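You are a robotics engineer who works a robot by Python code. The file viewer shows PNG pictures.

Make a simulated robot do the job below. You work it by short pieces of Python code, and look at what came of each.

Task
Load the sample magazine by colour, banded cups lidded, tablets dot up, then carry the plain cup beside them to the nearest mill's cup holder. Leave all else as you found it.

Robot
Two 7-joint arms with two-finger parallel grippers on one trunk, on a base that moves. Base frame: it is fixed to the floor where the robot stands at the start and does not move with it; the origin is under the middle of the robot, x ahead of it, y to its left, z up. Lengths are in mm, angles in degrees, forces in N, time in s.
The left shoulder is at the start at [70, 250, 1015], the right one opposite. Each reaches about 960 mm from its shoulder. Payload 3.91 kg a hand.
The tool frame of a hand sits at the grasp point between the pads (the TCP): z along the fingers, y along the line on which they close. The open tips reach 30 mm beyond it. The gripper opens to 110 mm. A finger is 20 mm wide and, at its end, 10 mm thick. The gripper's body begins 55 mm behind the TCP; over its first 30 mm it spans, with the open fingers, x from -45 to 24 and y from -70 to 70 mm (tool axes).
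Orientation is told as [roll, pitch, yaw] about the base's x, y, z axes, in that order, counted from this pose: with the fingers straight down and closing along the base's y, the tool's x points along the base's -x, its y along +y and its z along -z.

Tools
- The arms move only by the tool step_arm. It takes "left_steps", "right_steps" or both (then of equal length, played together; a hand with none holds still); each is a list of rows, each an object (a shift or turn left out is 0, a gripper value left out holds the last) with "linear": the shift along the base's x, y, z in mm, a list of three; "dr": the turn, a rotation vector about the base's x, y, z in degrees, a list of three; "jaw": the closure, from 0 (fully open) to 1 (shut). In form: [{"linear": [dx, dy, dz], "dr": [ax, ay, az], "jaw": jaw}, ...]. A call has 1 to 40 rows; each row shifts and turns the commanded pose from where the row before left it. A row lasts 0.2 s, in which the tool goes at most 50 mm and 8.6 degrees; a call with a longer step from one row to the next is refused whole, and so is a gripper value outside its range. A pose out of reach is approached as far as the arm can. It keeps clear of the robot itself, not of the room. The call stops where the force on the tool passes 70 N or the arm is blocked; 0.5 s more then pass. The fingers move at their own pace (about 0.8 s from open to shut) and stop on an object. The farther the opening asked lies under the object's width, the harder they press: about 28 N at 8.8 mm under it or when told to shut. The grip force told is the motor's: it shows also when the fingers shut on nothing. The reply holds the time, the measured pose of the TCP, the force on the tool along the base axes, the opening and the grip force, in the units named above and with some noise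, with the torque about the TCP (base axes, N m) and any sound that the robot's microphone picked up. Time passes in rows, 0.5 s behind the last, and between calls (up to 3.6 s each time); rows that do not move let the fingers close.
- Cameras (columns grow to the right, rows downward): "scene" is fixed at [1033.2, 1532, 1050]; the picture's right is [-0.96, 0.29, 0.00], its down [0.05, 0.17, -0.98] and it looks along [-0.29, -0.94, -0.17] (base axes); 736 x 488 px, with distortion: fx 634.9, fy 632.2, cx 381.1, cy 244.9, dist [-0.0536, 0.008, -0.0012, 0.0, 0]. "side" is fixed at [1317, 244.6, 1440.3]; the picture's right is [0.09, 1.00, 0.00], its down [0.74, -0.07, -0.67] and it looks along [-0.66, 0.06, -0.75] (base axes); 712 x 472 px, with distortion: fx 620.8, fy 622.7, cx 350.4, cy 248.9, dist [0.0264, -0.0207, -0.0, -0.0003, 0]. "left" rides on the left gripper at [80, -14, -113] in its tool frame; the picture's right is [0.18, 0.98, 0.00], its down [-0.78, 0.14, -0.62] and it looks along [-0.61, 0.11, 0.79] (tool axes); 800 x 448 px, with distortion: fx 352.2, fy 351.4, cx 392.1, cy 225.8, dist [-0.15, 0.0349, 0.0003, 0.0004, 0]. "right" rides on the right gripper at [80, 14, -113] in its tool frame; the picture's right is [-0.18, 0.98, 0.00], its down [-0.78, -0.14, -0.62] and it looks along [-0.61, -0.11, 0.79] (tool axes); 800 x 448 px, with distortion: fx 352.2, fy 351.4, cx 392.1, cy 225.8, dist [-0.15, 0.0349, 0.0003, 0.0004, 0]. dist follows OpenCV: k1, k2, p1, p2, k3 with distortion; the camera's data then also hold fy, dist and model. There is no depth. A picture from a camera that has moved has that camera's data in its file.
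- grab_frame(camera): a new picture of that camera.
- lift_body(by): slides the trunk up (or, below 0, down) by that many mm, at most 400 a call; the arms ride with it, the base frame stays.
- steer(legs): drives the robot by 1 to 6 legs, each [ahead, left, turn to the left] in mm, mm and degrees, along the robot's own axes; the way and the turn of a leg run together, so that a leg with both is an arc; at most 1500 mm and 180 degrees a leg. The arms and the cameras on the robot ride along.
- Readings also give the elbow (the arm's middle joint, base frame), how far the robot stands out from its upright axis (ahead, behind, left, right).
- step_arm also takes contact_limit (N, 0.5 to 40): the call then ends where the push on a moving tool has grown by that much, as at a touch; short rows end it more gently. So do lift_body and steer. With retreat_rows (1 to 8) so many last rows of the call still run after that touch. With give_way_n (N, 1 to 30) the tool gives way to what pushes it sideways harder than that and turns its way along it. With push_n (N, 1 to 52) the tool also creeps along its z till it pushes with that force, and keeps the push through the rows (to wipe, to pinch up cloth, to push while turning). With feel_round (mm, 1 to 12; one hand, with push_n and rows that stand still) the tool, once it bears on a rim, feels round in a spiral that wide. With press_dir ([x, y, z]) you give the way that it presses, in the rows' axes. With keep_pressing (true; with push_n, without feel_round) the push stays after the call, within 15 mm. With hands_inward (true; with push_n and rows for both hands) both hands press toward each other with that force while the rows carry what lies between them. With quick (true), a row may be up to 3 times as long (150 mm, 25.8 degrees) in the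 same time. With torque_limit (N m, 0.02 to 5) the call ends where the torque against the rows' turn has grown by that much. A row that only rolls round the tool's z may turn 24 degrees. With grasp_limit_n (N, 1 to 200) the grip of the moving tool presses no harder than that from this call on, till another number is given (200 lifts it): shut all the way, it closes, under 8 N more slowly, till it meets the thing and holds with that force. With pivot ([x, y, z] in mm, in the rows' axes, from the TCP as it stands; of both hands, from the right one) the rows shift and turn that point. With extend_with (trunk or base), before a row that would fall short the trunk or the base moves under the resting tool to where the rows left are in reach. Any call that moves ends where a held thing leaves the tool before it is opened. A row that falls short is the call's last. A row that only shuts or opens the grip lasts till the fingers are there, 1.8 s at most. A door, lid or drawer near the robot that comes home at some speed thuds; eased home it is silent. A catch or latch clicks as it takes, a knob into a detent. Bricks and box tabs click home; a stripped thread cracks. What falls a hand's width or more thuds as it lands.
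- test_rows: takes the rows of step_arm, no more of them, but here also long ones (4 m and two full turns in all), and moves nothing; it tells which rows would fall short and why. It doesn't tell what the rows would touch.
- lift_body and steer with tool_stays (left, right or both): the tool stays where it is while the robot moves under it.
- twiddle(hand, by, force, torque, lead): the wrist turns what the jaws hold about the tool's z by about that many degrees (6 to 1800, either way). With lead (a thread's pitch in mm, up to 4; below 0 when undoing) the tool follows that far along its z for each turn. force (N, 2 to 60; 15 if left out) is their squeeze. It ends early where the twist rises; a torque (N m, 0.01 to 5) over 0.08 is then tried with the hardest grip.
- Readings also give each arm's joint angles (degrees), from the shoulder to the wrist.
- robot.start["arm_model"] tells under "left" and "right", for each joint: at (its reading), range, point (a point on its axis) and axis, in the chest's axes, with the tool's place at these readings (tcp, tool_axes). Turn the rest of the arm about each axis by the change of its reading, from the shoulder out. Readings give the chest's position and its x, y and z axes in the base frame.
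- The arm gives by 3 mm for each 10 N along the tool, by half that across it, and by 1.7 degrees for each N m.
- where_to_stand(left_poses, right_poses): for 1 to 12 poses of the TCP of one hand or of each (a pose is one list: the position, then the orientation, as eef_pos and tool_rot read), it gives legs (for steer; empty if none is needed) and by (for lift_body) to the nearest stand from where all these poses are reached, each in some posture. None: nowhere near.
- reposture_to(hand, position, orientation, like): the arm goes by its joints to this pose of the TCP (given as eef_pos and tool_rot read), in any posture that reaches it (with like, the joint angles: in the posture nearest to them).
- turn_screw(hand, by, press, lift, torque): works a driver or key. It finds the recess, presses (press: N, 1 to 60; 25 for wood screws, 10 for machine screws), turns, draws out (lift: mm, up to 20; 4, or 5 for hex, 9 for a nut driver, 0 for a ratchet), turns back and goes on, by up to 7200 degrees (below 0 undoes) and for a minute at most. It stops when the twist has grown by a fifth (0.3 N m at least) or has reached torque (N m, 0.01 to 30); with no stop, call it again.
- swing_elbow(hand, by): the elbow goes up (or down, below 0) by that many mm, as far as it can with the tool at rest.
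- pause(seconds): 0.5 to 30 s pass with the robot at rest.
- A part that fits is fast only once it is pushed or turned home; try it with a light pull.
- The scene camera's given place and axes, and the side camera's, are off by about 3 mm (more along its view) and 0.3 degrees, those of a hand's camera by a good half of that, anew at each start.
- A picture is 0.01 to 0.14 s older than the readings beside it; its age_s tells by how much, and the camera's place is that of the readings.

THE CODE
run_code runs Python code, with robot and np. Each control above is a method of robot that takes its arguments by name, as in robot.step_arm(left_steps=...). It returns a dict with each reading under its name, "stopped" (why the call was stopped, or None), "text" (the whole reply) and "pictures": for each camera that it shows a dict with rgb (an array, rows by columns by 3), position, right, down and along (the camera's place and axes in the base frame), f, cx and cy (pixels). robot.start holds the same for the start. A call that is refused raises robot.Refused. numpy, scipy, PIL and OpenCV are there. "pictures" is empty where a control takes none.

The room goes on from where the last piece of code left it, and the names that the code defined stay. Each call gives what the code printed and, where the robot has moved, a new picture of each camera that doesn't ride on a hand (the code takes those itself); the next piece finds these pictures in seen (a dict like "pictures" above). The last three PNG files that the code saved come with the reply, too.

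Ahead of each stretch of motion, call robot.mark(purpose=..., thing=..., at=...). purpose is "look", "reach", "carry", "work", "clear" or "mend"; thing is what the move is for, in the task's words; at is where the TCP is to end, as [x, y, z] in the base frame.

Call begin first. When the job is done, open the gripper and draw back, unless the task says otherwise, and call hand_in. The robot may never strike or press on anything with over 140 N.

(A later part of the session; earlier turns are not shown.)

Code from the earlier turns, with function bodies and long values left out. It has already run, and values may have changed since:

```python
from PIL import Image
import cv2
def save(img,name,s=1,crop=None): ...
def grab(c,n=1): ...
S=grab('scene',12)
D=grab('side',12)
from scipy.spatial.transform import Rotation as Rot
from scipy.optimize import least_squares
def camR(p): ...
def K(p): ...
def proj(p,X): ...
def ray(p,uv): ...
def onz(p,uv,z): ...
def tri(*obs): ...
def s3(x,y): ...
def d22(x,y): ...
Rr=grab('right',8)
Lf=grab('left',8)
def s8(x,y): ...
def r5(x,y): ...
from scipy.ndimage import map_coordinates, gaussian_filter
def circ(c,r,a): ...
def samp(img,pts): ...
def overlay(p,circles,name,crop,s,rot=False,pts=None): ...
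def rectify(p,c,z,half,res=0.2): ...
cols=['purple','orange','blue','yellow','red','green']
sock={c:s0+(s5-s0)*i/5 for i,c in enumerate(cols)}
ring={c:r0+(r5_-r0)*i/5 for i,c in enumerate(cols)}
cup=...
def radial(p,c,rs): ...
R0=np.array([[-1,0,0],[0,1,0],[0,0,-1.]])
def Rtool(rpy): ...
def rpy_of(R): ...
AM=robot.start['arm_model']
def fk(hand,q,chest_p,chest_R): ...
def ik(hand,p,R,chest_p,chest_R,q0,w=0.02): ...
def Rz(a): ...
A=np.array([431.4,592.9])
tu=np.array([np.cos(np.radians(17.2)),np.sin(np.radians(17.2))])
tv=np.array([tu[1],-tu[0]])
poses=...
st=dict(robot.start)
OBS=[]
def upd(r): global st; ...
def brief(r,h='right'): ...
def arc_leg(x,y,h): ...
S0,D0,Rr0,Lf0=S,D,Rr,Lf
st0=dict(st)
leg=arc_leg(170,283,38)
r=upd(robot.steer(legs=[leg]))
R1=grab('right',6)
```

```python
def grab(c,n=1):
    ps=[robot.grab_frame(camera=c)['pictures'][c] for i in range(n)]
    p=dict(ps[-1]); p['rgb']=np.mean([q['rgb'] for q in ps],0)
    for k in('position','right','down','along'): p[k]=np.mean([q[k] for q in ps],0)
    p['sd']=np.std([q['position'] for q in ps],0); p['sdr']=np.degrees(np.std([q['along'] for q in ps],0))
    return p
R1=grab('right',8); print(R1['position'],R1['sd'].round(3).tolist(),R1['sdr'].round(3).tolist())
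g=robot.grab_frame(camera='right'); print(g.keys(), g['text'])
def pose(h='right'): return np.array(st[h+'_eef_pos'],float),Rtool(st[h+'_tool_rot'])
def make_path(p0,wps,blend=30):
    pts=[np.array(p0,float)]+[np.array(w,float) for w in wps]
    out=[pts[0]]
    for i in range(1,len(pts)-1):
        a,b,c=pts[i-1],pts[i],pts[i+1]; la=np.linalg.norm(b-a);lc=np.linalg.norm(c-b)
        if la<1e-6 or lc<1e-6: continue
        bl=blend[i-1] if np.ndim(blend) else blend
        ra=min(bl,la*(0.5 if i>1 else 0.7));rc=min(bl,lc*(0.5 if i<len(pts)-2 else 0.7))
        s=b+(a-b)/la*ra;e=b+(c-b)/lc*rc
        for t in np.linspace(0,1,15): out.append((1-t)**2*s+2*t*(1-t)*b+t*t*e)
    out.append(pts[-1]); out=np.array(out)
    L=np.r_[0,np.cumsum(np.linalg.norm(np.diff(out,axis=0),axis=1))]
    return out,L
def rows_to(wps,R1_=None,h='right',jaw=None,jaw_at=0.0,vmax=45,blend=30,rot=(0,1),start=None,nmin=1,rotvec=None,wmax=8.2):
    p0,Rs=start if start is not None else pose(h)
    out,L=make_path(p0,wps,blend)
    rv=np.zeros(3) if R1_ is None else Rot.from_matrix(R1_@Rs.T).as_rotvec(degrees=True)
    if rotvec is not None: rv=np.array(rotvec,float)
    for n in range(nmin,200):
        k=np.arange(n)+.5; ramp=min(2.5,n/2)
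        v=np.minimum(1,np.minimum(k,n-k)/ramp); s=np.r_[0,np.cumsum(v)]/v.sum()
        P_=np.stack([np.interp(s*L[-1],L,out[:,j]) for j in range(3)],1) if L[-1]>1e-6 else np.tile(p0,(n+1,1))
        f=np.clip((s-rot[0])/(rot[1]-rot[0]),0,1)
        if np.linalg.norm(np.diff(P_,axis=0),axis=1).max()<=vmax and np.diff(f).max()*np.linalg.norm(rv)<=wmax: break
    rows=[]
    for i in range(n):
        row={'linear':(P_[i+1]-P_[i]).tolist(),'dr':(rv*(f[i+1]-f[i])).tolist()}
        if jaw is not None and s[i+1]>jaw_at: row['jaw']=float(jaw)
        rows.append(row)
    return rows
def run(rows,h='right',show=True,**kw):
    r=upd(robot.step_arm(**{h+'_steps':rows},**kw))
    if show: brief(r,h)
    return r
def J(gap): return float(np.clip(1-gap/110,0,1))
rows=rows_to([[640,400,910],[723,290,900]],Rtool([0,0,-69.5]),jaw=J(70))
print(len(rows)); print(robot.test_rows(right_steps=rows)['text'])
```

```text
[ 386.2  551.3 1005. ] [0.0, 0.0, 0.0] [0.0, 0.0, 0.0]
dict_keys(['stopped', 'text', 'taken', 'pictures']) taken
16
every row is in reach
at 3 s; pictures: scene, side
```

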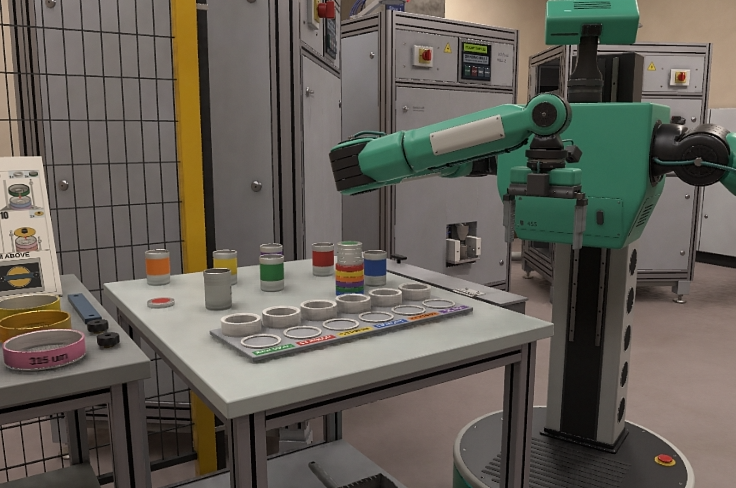

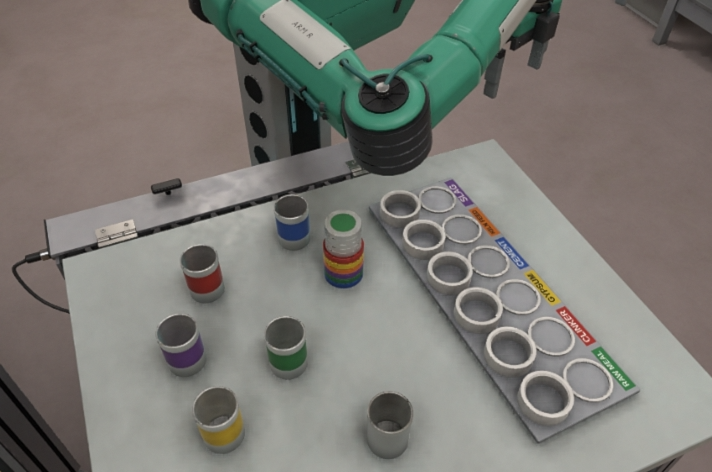

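```python
def snap(tag,n=5,h='right'):
    p=grab(h,n); p['tcp'],p['Rt']=pose(h); p['tag']=tag; p['gap']=st[h+'_finger_gap']; p['hand']=h; OBS.append(p); return p
p=snap('start')
robot.mark(purpose='reach',thing='green tablet',at=[723,290,853])
run(rows_to([[630,400,900]],Rtool([0,0,-25]),jaw=J(70)))
p1=snap('way'); S1=grab('scene',5); D1=grab('side',5)
run(rows_to([[723,290,890]],Rtool([0,0,-69.5])))
p2=snap('overstack'); S2=grab('scene',5); D2=grab('side',5)
C=[(sock[c],r) for c in cols for r in (25.7,32)]+[(ring[c],r) for c in cols for r in (27,31)]+[(cup[c],25.5) for c in cup]+[([723.1,289.8,828.5],25),([723.1,289.8,785.5],28),([723.1,289.8,721],28)]
overlay(p1,C,'a.png',(0,0,800,448),2,True);overlay(p2,C,'b.png',(0,0,800,448),2,True);overlay(OBS[0],C,'c.png',(0,0,800,448),2,True)
```

```text
t 5.2 stop None | right [631.1, 401.9, 901.0] [0.2, 0.1, -25.2] F [0.0, -0.3, 0.1] gap 70.1 0.0 elbow [768.8, 61.0, 1024.2] q [90.9, 52.0, -77.1, 128.0, -81.4, 100.0, -39.3]
   > right joints allow a turn about the tool's z of: [210.0, -130.0]
t 7.9 stop None | right [722.2, 288.5, 889.6] [0.1, -0.3, -69.2] F [0.6, -0.6, 0.0] gap 70.1 0.0 elbow [713.7, -77.8, 1021.1] q [87.6, 73.5, -76.5, 126.8, -84.2, 99.5, -18.3]
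   > right joints allow a turn about the tool's z of: [190.0, -150.0]
at 8 s; pictures: scene, side, a.png, b.png, c.png
```

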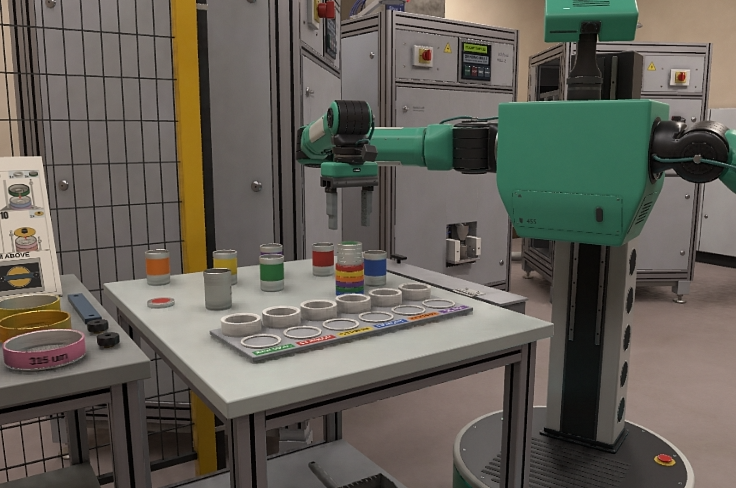

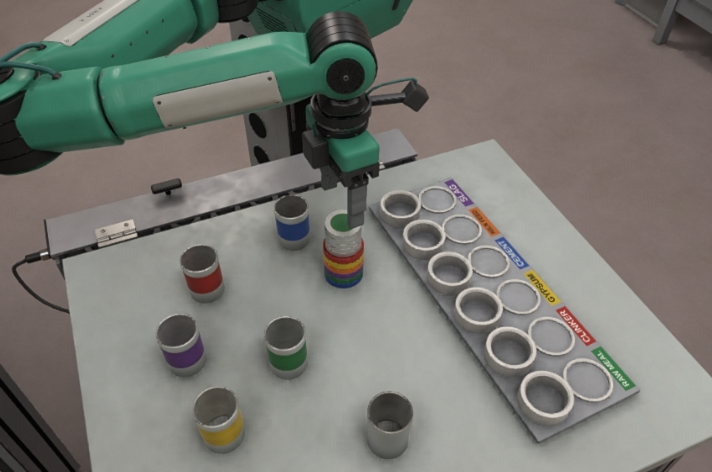

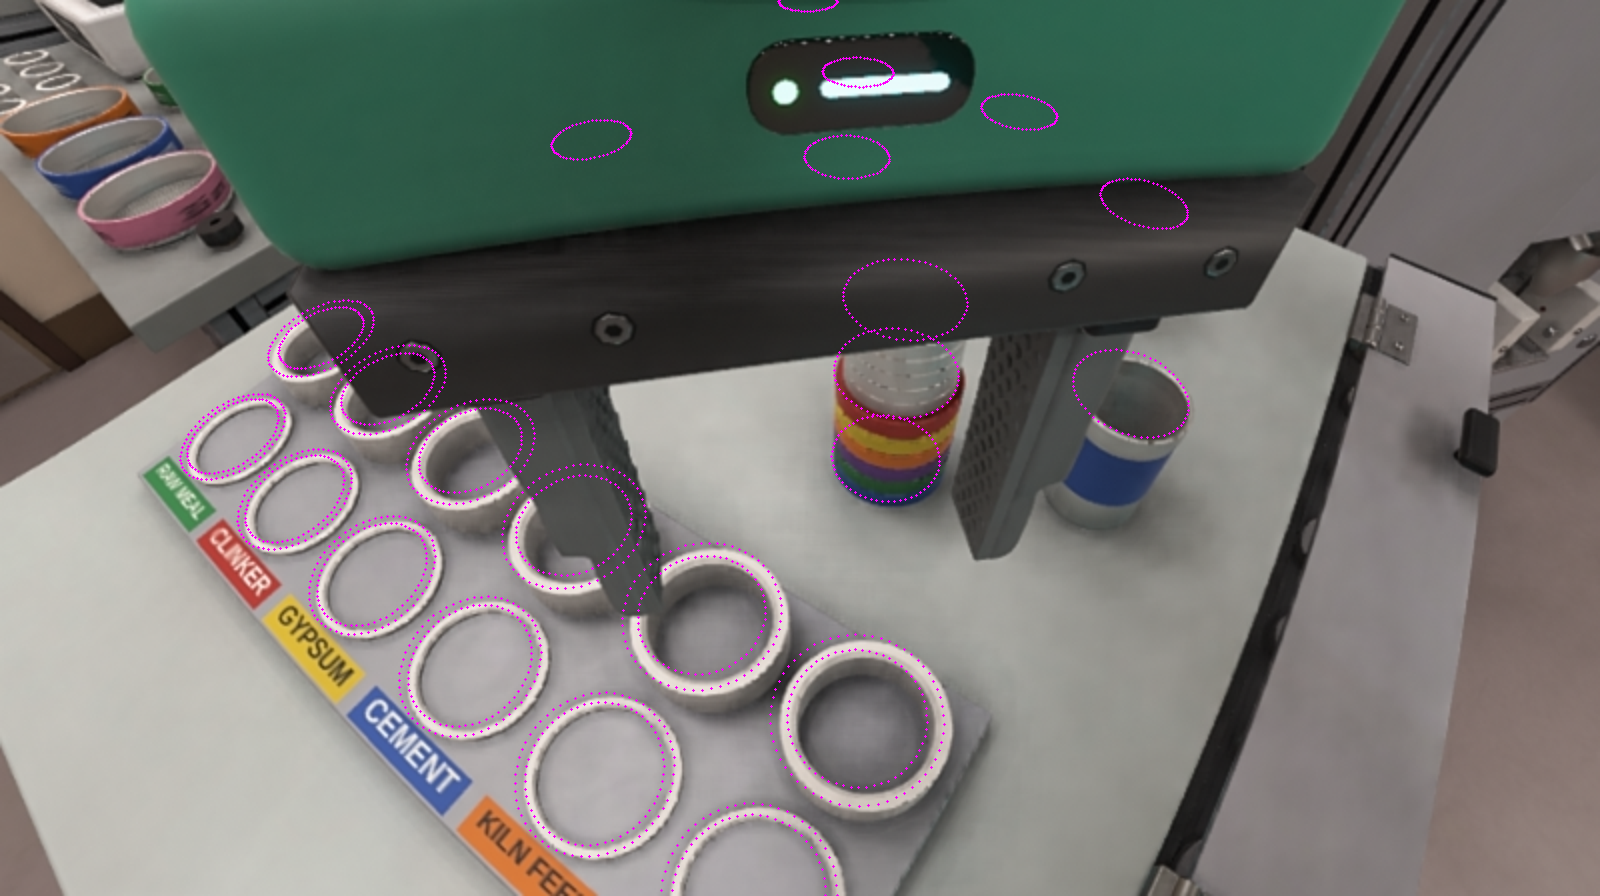

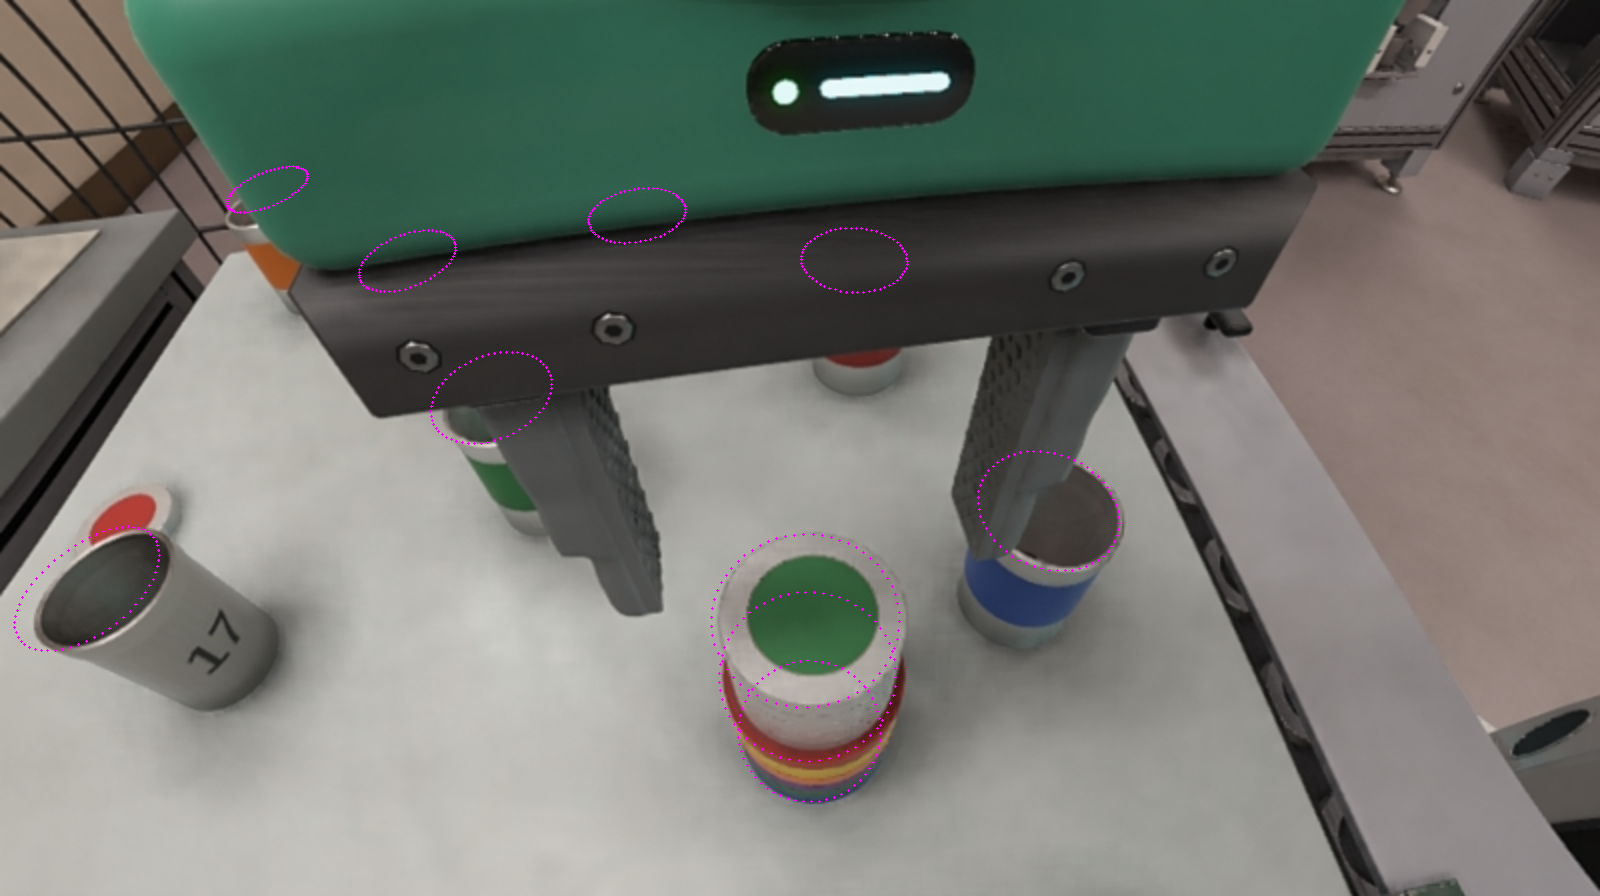

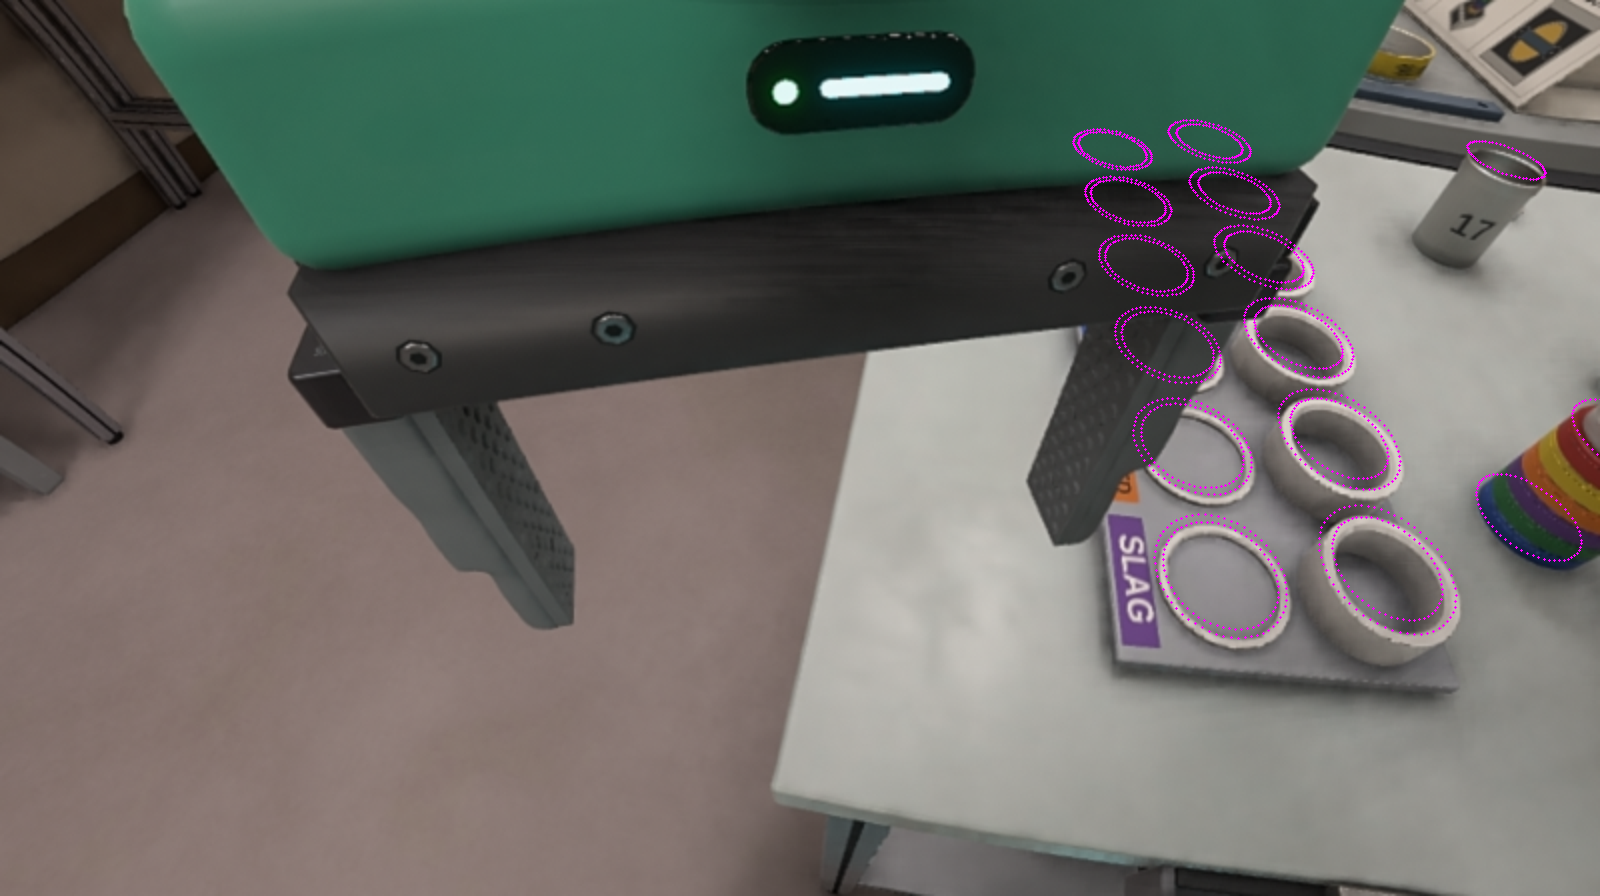

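```python
Rcam_nom={}
for h,p_ in (('right',Rr0),('left',Lf0)):
    Rt=Rtool(st0[h+'_tool_rot']); print(h,((p_['position']-np.array(st0[h+'_eef_pos']))@Rt).round(2),(camR(p_)@Rt).round(4).tolist())
for p_ in OBS: print(((p_['position']-p_['tcp'])@p_['Rt']).round(2).tolist(),(camR(p_)@p_['Rt']).round(4).tolist())
def tool2w(p,X): return p['tcp']+np.atleast_2d(X)@p['Rt'].T
ims=[]
for p_ in (OBS[0],OBS[2]):
    g=p_['gap']/2
    X=[[sx*10,sy*g,z] for sx in(-1,1) for sy in(-1,1) for z in (30,20,10,0)]+[[10,sy*(g+10),30] for sy in(-1,1)]
    overlay(p_,[],'t.png',(240,110,560,280),5,True,proj(p_,tool2w(p_,X))); ims.append(np.array(Image.open('t.png')))
Image.fromarray(ims[0]).save('a.png');Image.fromarray(ims[1]).save('b.png')
```

```text
right [  81.    14.4 -113. ] [[-0.1779, 0.9841, -0.0004], [-0.7748, -0.1403, -0.6165], [-0.6067, -0.1093, 0.7874]]
left [  80.5  -13.9 -114.4] [[0.1799, 0.9837, 0.0023], [-0.7752, 0.1433, -0.6153], [-0.6055, 0.1089, 0.7883]]
[79.32, 14.23, -113.7] [[-0.1781, 0.984, -0.0025], [-0.7757, -0.142, -0.615], [-0.6055, -0.1076, 0.7885]]
[78.38, 12.23, -113.32] [[-0.1776, 0.9841, -0.0008], [-0.7758, -0.1405, -0.6152], [-0.6055, -0.1086, 0.7884]]
[78.56, 12.61, -113.59] [[-0.1793, 0.9838, -0.001], [-0.7756, -0.142, -0.615], [-0.6052, -0.1095, 0.7885]]
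at 8 s; pictures: t.png, a.png, b.png
```

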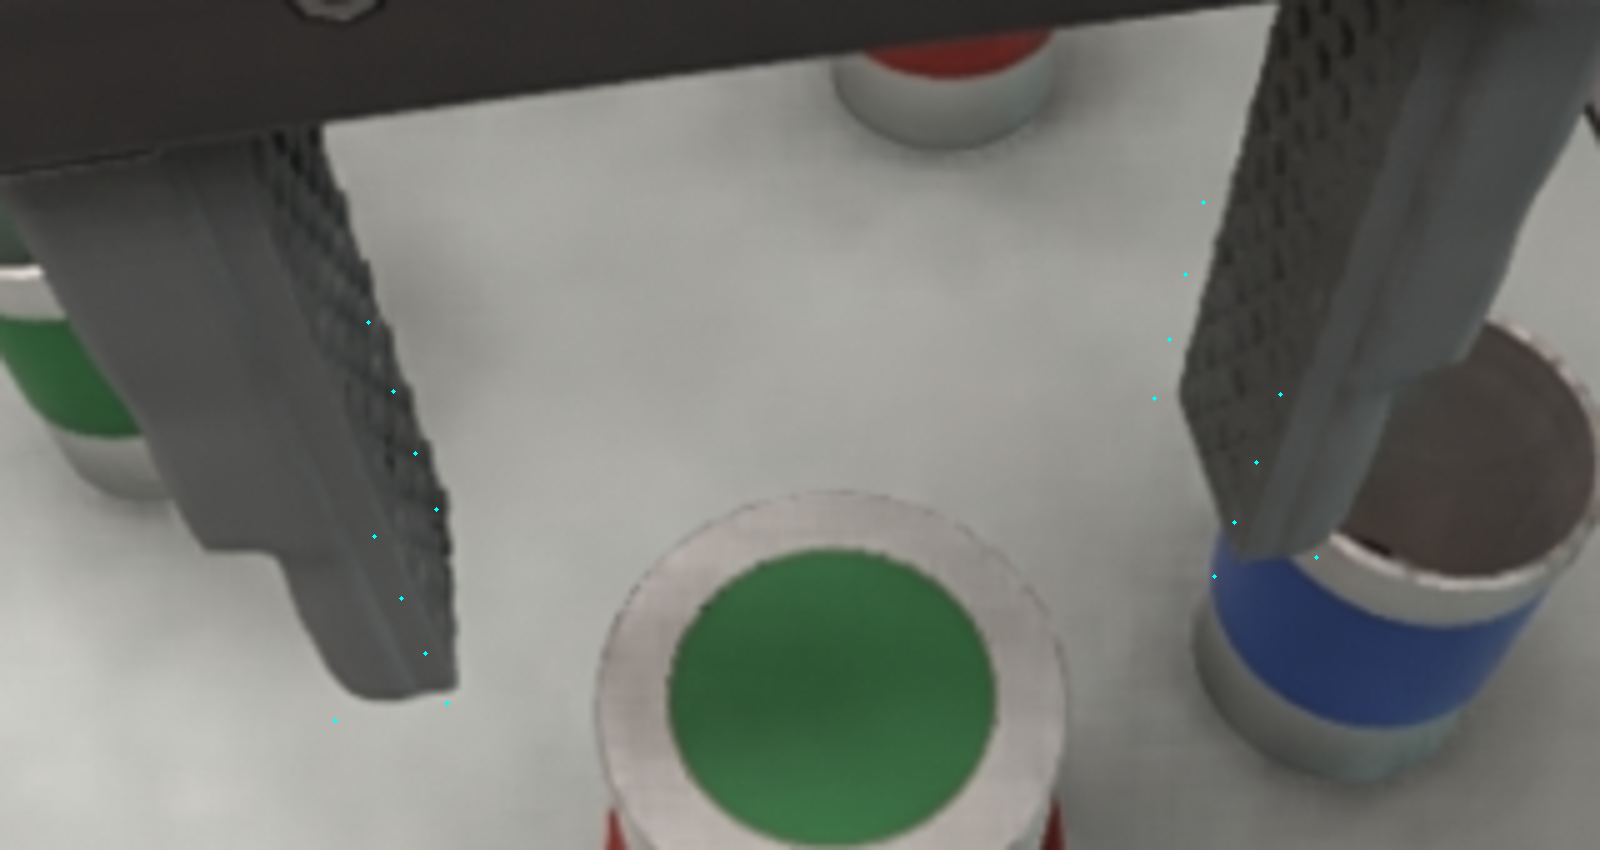

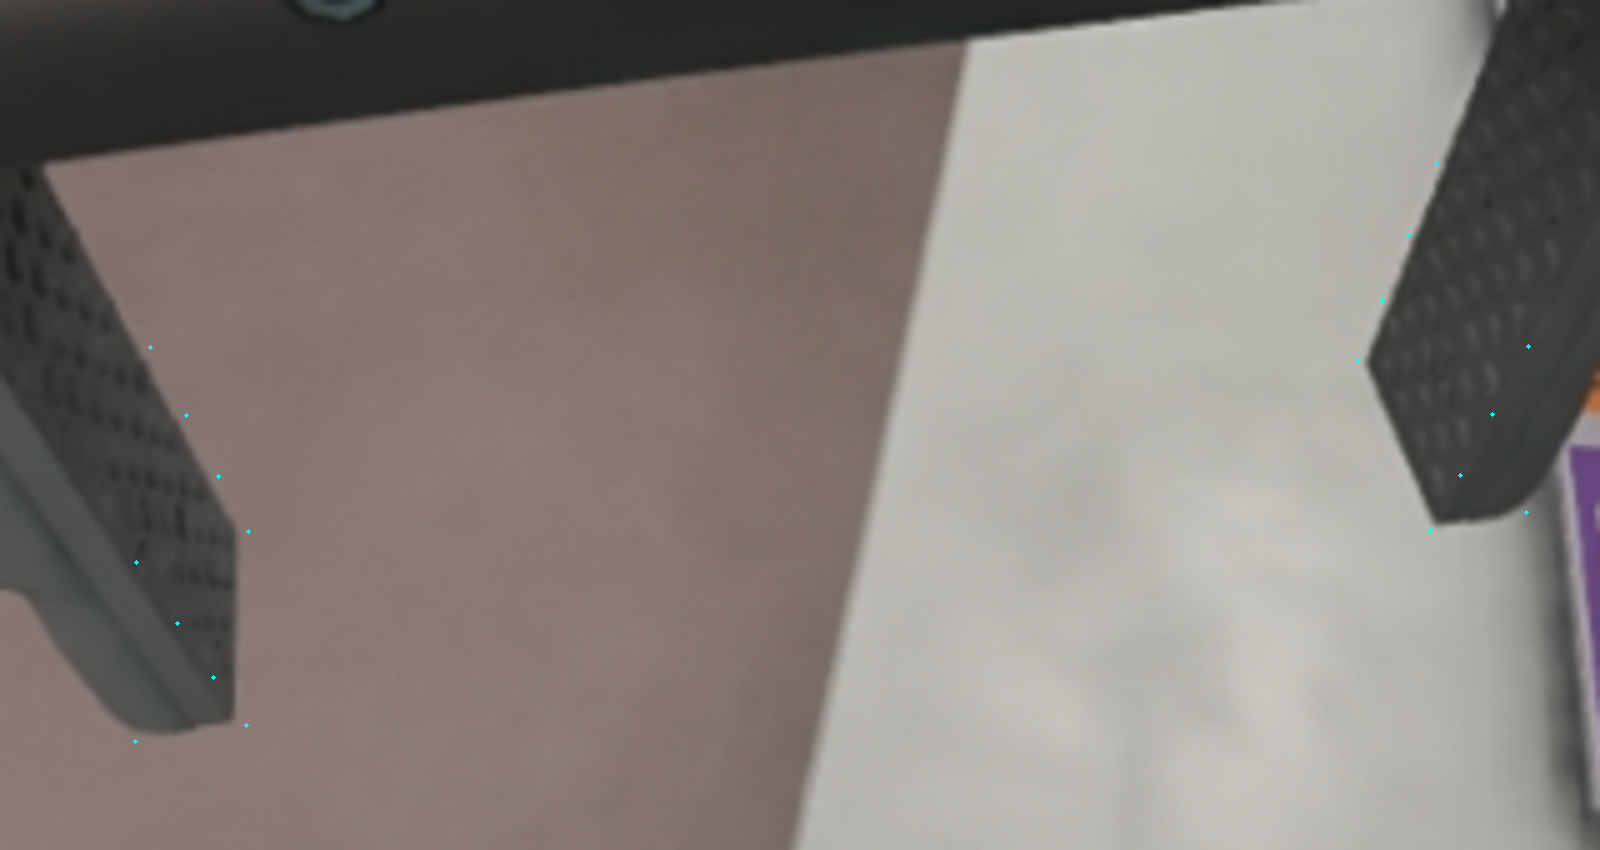

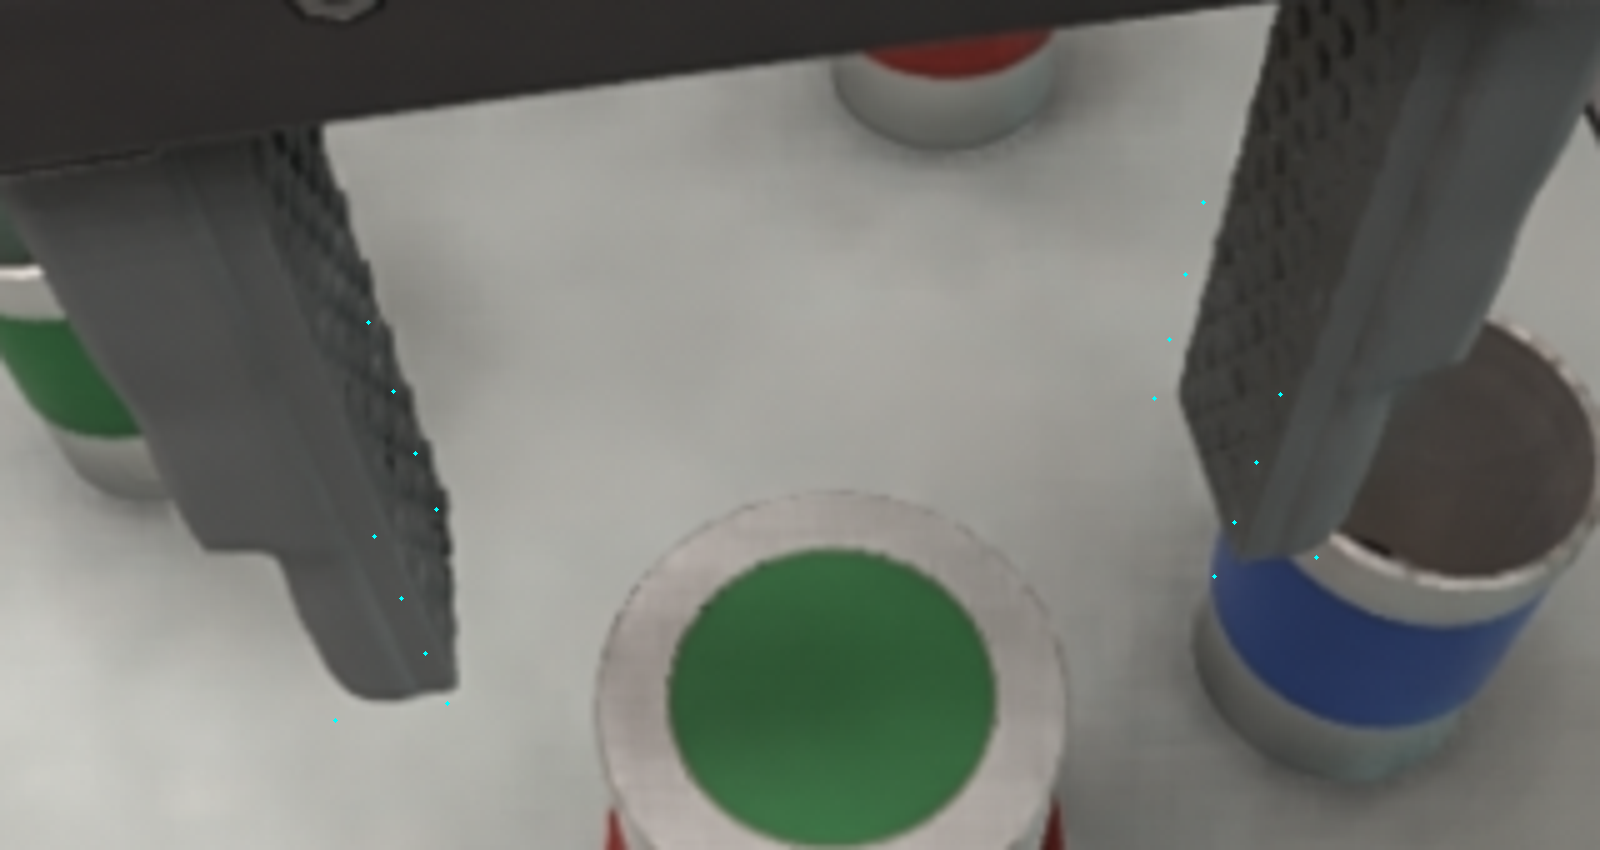

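```python
np.set_printoptions(precision=2,suppress=True,linewidth=160)
al=np.array([-0.6056,-0.1088,0.7883]);al/=np.linalg.norm(al);rt=np.array([-0.1783,0.984,-0.0012]);rt-=al*(rt@al);rt/=np.linalg.norm(rt)
Rct=np.array([rt,np.cross(al,rt),al]); tct=np.array([80.,14.2,-113.3])
def toolpose(p):  # tool pose from the picture's own camera data
    Rt=camR(p).T@Rct; return p['position']-Rt@tct,Rt
def corr(p,c,v=None):
    # c: shift (camera axes) and turn (deg, camera axes); v: extra per-view shift/turn in base axes
    R=camR(p); q=dict(p); q['position']=p['position']+R.T@c[:3]
    R=Rot.from_rotvec(c[3:6],degrees=True).as_matrix().T@R
    if v is not None:
        q['position']=q['position']+v[:3]; R=R@Rot.from_rotvec(v[3:6],degrees=True).as_matrix().T
    q['right'],q['down'],q['along']=R; return q
def toolcam(c):
    p=dict(OBS[0]);p['position']=tct.copy();p['right'],p['down'],p['along']=Rct; return corr(p,c)
def handmask(gap):
    m=np.zeros((448,800),np.uint8)
    poly=np.array([(120,-5),(118,30),(270,260),(282,295),(280,380),(330,438),(385,428),(1165,345),(1275,330),(1325,200),(1320,165),(1415,-5)])/2
    cv2.fillPoly(m,[np.int32(np.array([799,447])-poly)],1)
    tc=toolcam(np.zeros(6))
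    for sy in(-1,1):
        X=[[sx*12,sy*(gap/2+t),z] for sx in(-1,1) for t,z in((-1.5,32),(11,32),(19,12),(22,-55),(-1.5,-55))]
        cv2.fillConvexPoly(m,cv2.convexHull(np.int32(proj(tc,X))),1)
    return m>0
names=dict(mx=618.7,my=390.,mh=20.4,pitch=74.,cross=70.,zs=749.,zr=731.,rsi=25.7,rso=32.,rri=27.,rro=31.,zc=790.,rci=23.2,sx=722.,sy=289.,sz=824.5,rdot=17.,rx=1095.,ry=272.,rz=725.5,zb0=738.,zb1=778.,rb0=24.,rb1=24.5)
for c in cup: names[c+'x'],names[c+'y']=cup[c][0],cup[c][1]
G=dict(names)
def mag(G,i):
    e=np.array([np.cos(np.radians(G['mh'])),np.sin(np.radians(G['mh']))]);n=np.array([-e[1],e[0]])
    s=np.array([G['mx'],G['my']])+e*G['pitch']*i; return s,s+n*G['cross']
def circle_of(G,k):
    t=k[0]
    if t in('si','so'): return np.r_[mag(G,k[1])[0],G['zs']],G['r'+t]
    if t in('ri','ro'): return np.r_[mag(G,k[1])[1],G['zr']],G['r'+t]
    if t=='ci': return np.array([G[k[1]+'x'],G[k[1]+'y'],G['zc']]),G['rci']
    if t in('b0','b1'): return np.array([G[k[1]+'x'],G[k[1]+'y'],G['z'+t]]),G['r'+t]
    if t=='dot': return np.array([G['sx'],G['sy'],G['sz']]),G['rdot']
    if t=='rdot': return np.array([G['rx'],G['ry'],G['rz']]),G['rdot']
def feat(p,kind):
    key='_f'+kind
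    if key not in p:
        im=np.asarray(p['rgb'],float)
        p[key]=im.mean(2) if kind=='L' else (im.max(2)-im.min(2))
    return p[key]
def edges(p,q,c,r,kind,pol,w,ang,mask=None,thr=6):
    # pol=+1: feature rises outward (or along +z when ang is a band edge)
    a=np.asarray(ang,float); X=circ(c,r,a); uv=proj(q,X); tg=proj(q,circ(c,r,a+.5))-uv; tg/=np.linalg.norm(tg,axis=1)[:,None]
    n=np.c_[tg[:,1],-tg[:,0]]; o=proj(q,circ(c,r+.5,a))-uv; n*=np.sign((n*o).sum(1))[:,None]
    F=feat(p,kind);H,W=F.shape
    ok=(uv[:,0]>w+2)&(uv[:,0]<W-w-3)&(uv[:,1]>w+2)&(uv[:,1]<H-w-3)&(((X-q['position'])@camR(q)[2])>20)
    cc=(X-q['position'])@camR(q).T; ok&=np.hypot(cc[:,0],cc[:,1])/np.abs(cc[:,2])<1.7
    if mask is not None: ok[ok]&=~mask[uv[ok,1].astype(int),uv[ok,0].astype(int)]
    if not ok.any(): return a[:0],uv[:0],n[:0]
    a,uv,n=a[ok],uv[ok],n[ok]; t=np.arange(-w-.5,w+.51,.1); pts=uv[:,None]+n[:,None]*t[None,:,None]
    pr=map_coordinates(F,[pts[...,1],pts[...,0]],order=3,mode='nearest'); g=pol*(pr[:,10:]-pr[:,:-10]); tt=t[5:-5]
    i=g.argmax(1); ok=(i>0)&(i<g.shape[1]-1)&(g.max(1)>thr)
    return a[ok],(uv+n*tt[i][:,None])[ok],n[ok]
full=np.arange(0,360,5.)
def near(q,c,half): 
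    d=q['position']-c; a0=np.degrees(np.arctan2(d[1],d[0])); return a0+np.arange(-half,half+1,5.)
VIEWS=[dict(p=D0,cam='side',keys=None),dict(p=S0,cam='scene',keys=None)]+[dict(p=o,cam='right',keys=None) for o in OBS]
allk=[(t,i) for t in('si','so','ri','ro') for i in range(6)]+[(t,c) for t in('ci','b0','b1') for c in cup if not(c=='plain' and t!='ci')]+[('dot',),('rdot',)]
VIEWS[0]['keys']=allk
VIEWS[1]['keys']=[k for k in allk if k[0]!='ci' and not(k[0] in('b0','b1') and k[1] in('purple','yellow'))]
VIEWS[2]['keys']=[k for k in allk if k[0] in('si','so','ri','ro') or k==('ci','plain')]
VIEWS[3]['keys']=[k for k in allk if k[0] in('si','so','ri','ro') or (len(k)>1 and k[1]=='blue')]
VIEWS[4]['keys']=[k for k in allk if k[0]=='dot' or (len(k)>1 and k[1] in('blue','plain','green','red'))]
CAL={'side':np.zeros(6),'scene':np.zeros(6),'right':np.zeros(6)}
for v in VIEWS: v['v']=np.zeros(6)
def vcam(v): return corr(v['p'],CAL[v['cam']],v['v'])
def collect(v,w):
    q=vcam(v);E=[];m=handmask(v['p']['gap']) if v['cam']=='right' else None
    if 'mask' in v: m=v['mask'] if m is None else (m|v['mask'])
    for k in v['keys']:
        c,r=circle_of(G,k);t=k[0]
        if t in('si','ri','ci'): e=edges(v['p'],q,c,r,'L',1,w,full,m,10)
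        elif t in('so','ro'): e=edges(v['p'],q,c,r,'L',-1,w,full,m,10)
        elif t=='b0': e=edges(v['p'],q,c,r,'C',-1,w,near(q,c,60),m)
        elif t=='b1': e=edges(v['p'],q,c,r,'C',1,w,near(q,c,60),m)
        else: e=edges(v['p'],q,c,r,'C',-1,w,full,m)
        if len(e[0])>=6: E.append((k,)+e)
    v['E']=E
def bundle(free,sv=(0.4,0.05),nfev=12):
    cams=list(CAL);hv=[v for v in VIEWS if v['cam']=='right']
    x0=np.r_[[G[k] for k in free],np.concatenate([CAL[c] for c in cams]),np.concatenate([v['v'] for v in hv])]
    def un(x):
        for i,k in enumerate(free): G[k]=x[i]
        o=len(free)
        for c in cams: CAL[c]=x[o:o+6].copy();o+=6
        for v in hv: v['v']=x[o:o+6].copy();o+=6
    def f(x,rep=False):
        un(x);res=[]
        for v in VIEWS:
            if not v['E']: continue
            q=vcam(v);X=np.concatenate([circ(*circle_of(G,k),a) for k,a,uv,n in v['E']])
            d=((proj(q,X)-np.concatenate([e[2] for e in v['E']]))*np.concatenate([e[3] for e in v['E']])).sum(1)
            if rep: print(v['cam'],v['p'].get('tag'),len(d),'med|d| %.2f'%np.median(np.abs(d)),v['v'])
            res.append(np.sign(d)*np.sqrt(np.log1p((d/.5)**2))*.5)
        for c in cams: res.append(CAL[c]/(np.array([1.7,1.7,2.5,.17,.17,.17]) if c=='right' else np.array([3,3,5,.3,.3,.3])))
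        for v in hv: res.append(v['v']/np.repeat(sv,3))
        res.append(np.array([(G[k]-names[k])/20 for k in free]))
        if FING:
            tc=toolcam(CAL['right']); res.append(((proj(tc,[x[0] for x in FING])-np.array([x[1] for x in FING]))/1.2).ravel())
        return np.concatenate(res)
    s=least_squares(f,x0,max_nfev=nfev,x_scale='jac'); un(s.x); return f,s
def b5(x,y): return (240+(1599-x+.5)/5-.5,110+(849-y+.5)/5-.5)
FING=[([10,54.9,30],b5(234,718)),([-10,54.9,30],b5(236,524)),([10,-54.9,30],b5(1434,524)),([-10,-54.9,30],b5(1367,362)),([10,35.05,30],b5(457,687)),([10,-35.05,30],b5(1240,562)),([-10,-35.05,30],b5(1180,397))]
print(proj(toolcam(np.zeros(6)),[x[0] for x in FING])-np.array([x[1] for x in FING]))
FING_all=FING;FING=[]
CAL['side'][:3]=camR(D0)@np.array([0,0,-4.]);CAL['scene'][:3]=camR(S0)@np.array([0,0,-4.])
for w in (4,3,2,1.5,1.5):
    for v in VIEWS: collect(v,w if v['cam']=='right' else min(w,2))
    f,s=bundle(list(G))
f(s.x,True);print(CAL);print({k:round(float(v),2) for k,v in G.items()})
print(proj(toolcam(CAL['right']),[x[0] for x in FING_all])-np.array([x[1] for x in FING_all]))
def show(v,name,crop=None,s=2):
    q=vcam(v);crop=crop or (0,0,q['rgb'].shape[1],q['rgb'].shape[0])
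    overlay(q,[circle_of(G,k) for k in v['keys']],name,crop,s,v['cam']=='right')
show(VIEWS[2],'a.png');show(VIEWS[3],'b.png');show(VIEWS[4],'c.png')
```

```text
[[-1.59  0.24]
 [-1.69  0.27]
 [ 1.59  0.24]
 [ 2.65  1.75]
 [-1.5   0.55]
 [ 2.43  0.63]
 [ 2.71  2.74]]
side None 2427 med|d| 0.20 [0. 0. 0. 0. 0. 0.]
scene None 2051 med|d| 0.21 [0. 0. 0. 0. 0. 0.]
right start 698 med|d| 0.49 [ 0.1   0.15  0.07  0.   -0.02  0.01]
right way 1203 med|d| 0.29 [-0.27 -0.23 -0.15 -0.01  0.01 -0.03]
right overstack 218 med|d| 0.20 [ 0.23  0.1   0.11  0.   -0.03  0.02]
{'side': array([-1.42, -1.03,  3.03, -0.03, -0.06,  0.01]), 'scene': array([ 1.06,  2.46,  0.46,  0.11,  0.03, -0.12]), 'right': array([-0.37,  0.6 , -0.82, -0.17,  0.06,  0.04])}
{'mx': 615.5, 'my': 387.71, 'mh': 20.52, 'pitch': 73.91, 'cross': 69.95, 'zs': 752.16, 'zr': 733.96, 'rsi': 25.5, 'rso': 31.87, 'rri': 26.75, 'rro': 30.79, 'zc': 792.05, 'rci': 23.56, 'sx': 721.78, 'sy': 287.78, 'sz': 828.37, 'rdot': 17.02, 'rx': 1095.83, 'ry': 278.26, 'rz': 730.99, 'zb0': 744.27, 'zb1': 779.49, 'rb0': 24.91, 'rb1': 24.89, 'bluex': 645.97, 'bluey': 216.64, 'redx': 734.98, 'redy': 86.96, 'purplex': 853.21, 'purpley': 67.86, 'greenx': 870.0, 'greeny': 201.98, 'yellowx': 962.21, 'yellowy': 121.1, 'plainx': 987.85, 'plainy': 318.18, 'orangex': 1107.69, 'orangey': 74.68}
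[[-1.81 -1.71]
 [-1.92 -1.82]
 [ 2.47 -1.74]
 [ 3.44 -0.31]
 [-1.48 -1.42]
 [ 3.18 -1.36]
 [ 3.37  0.65]]
at 8 s; pictures: a.png, b.png, c.png
```

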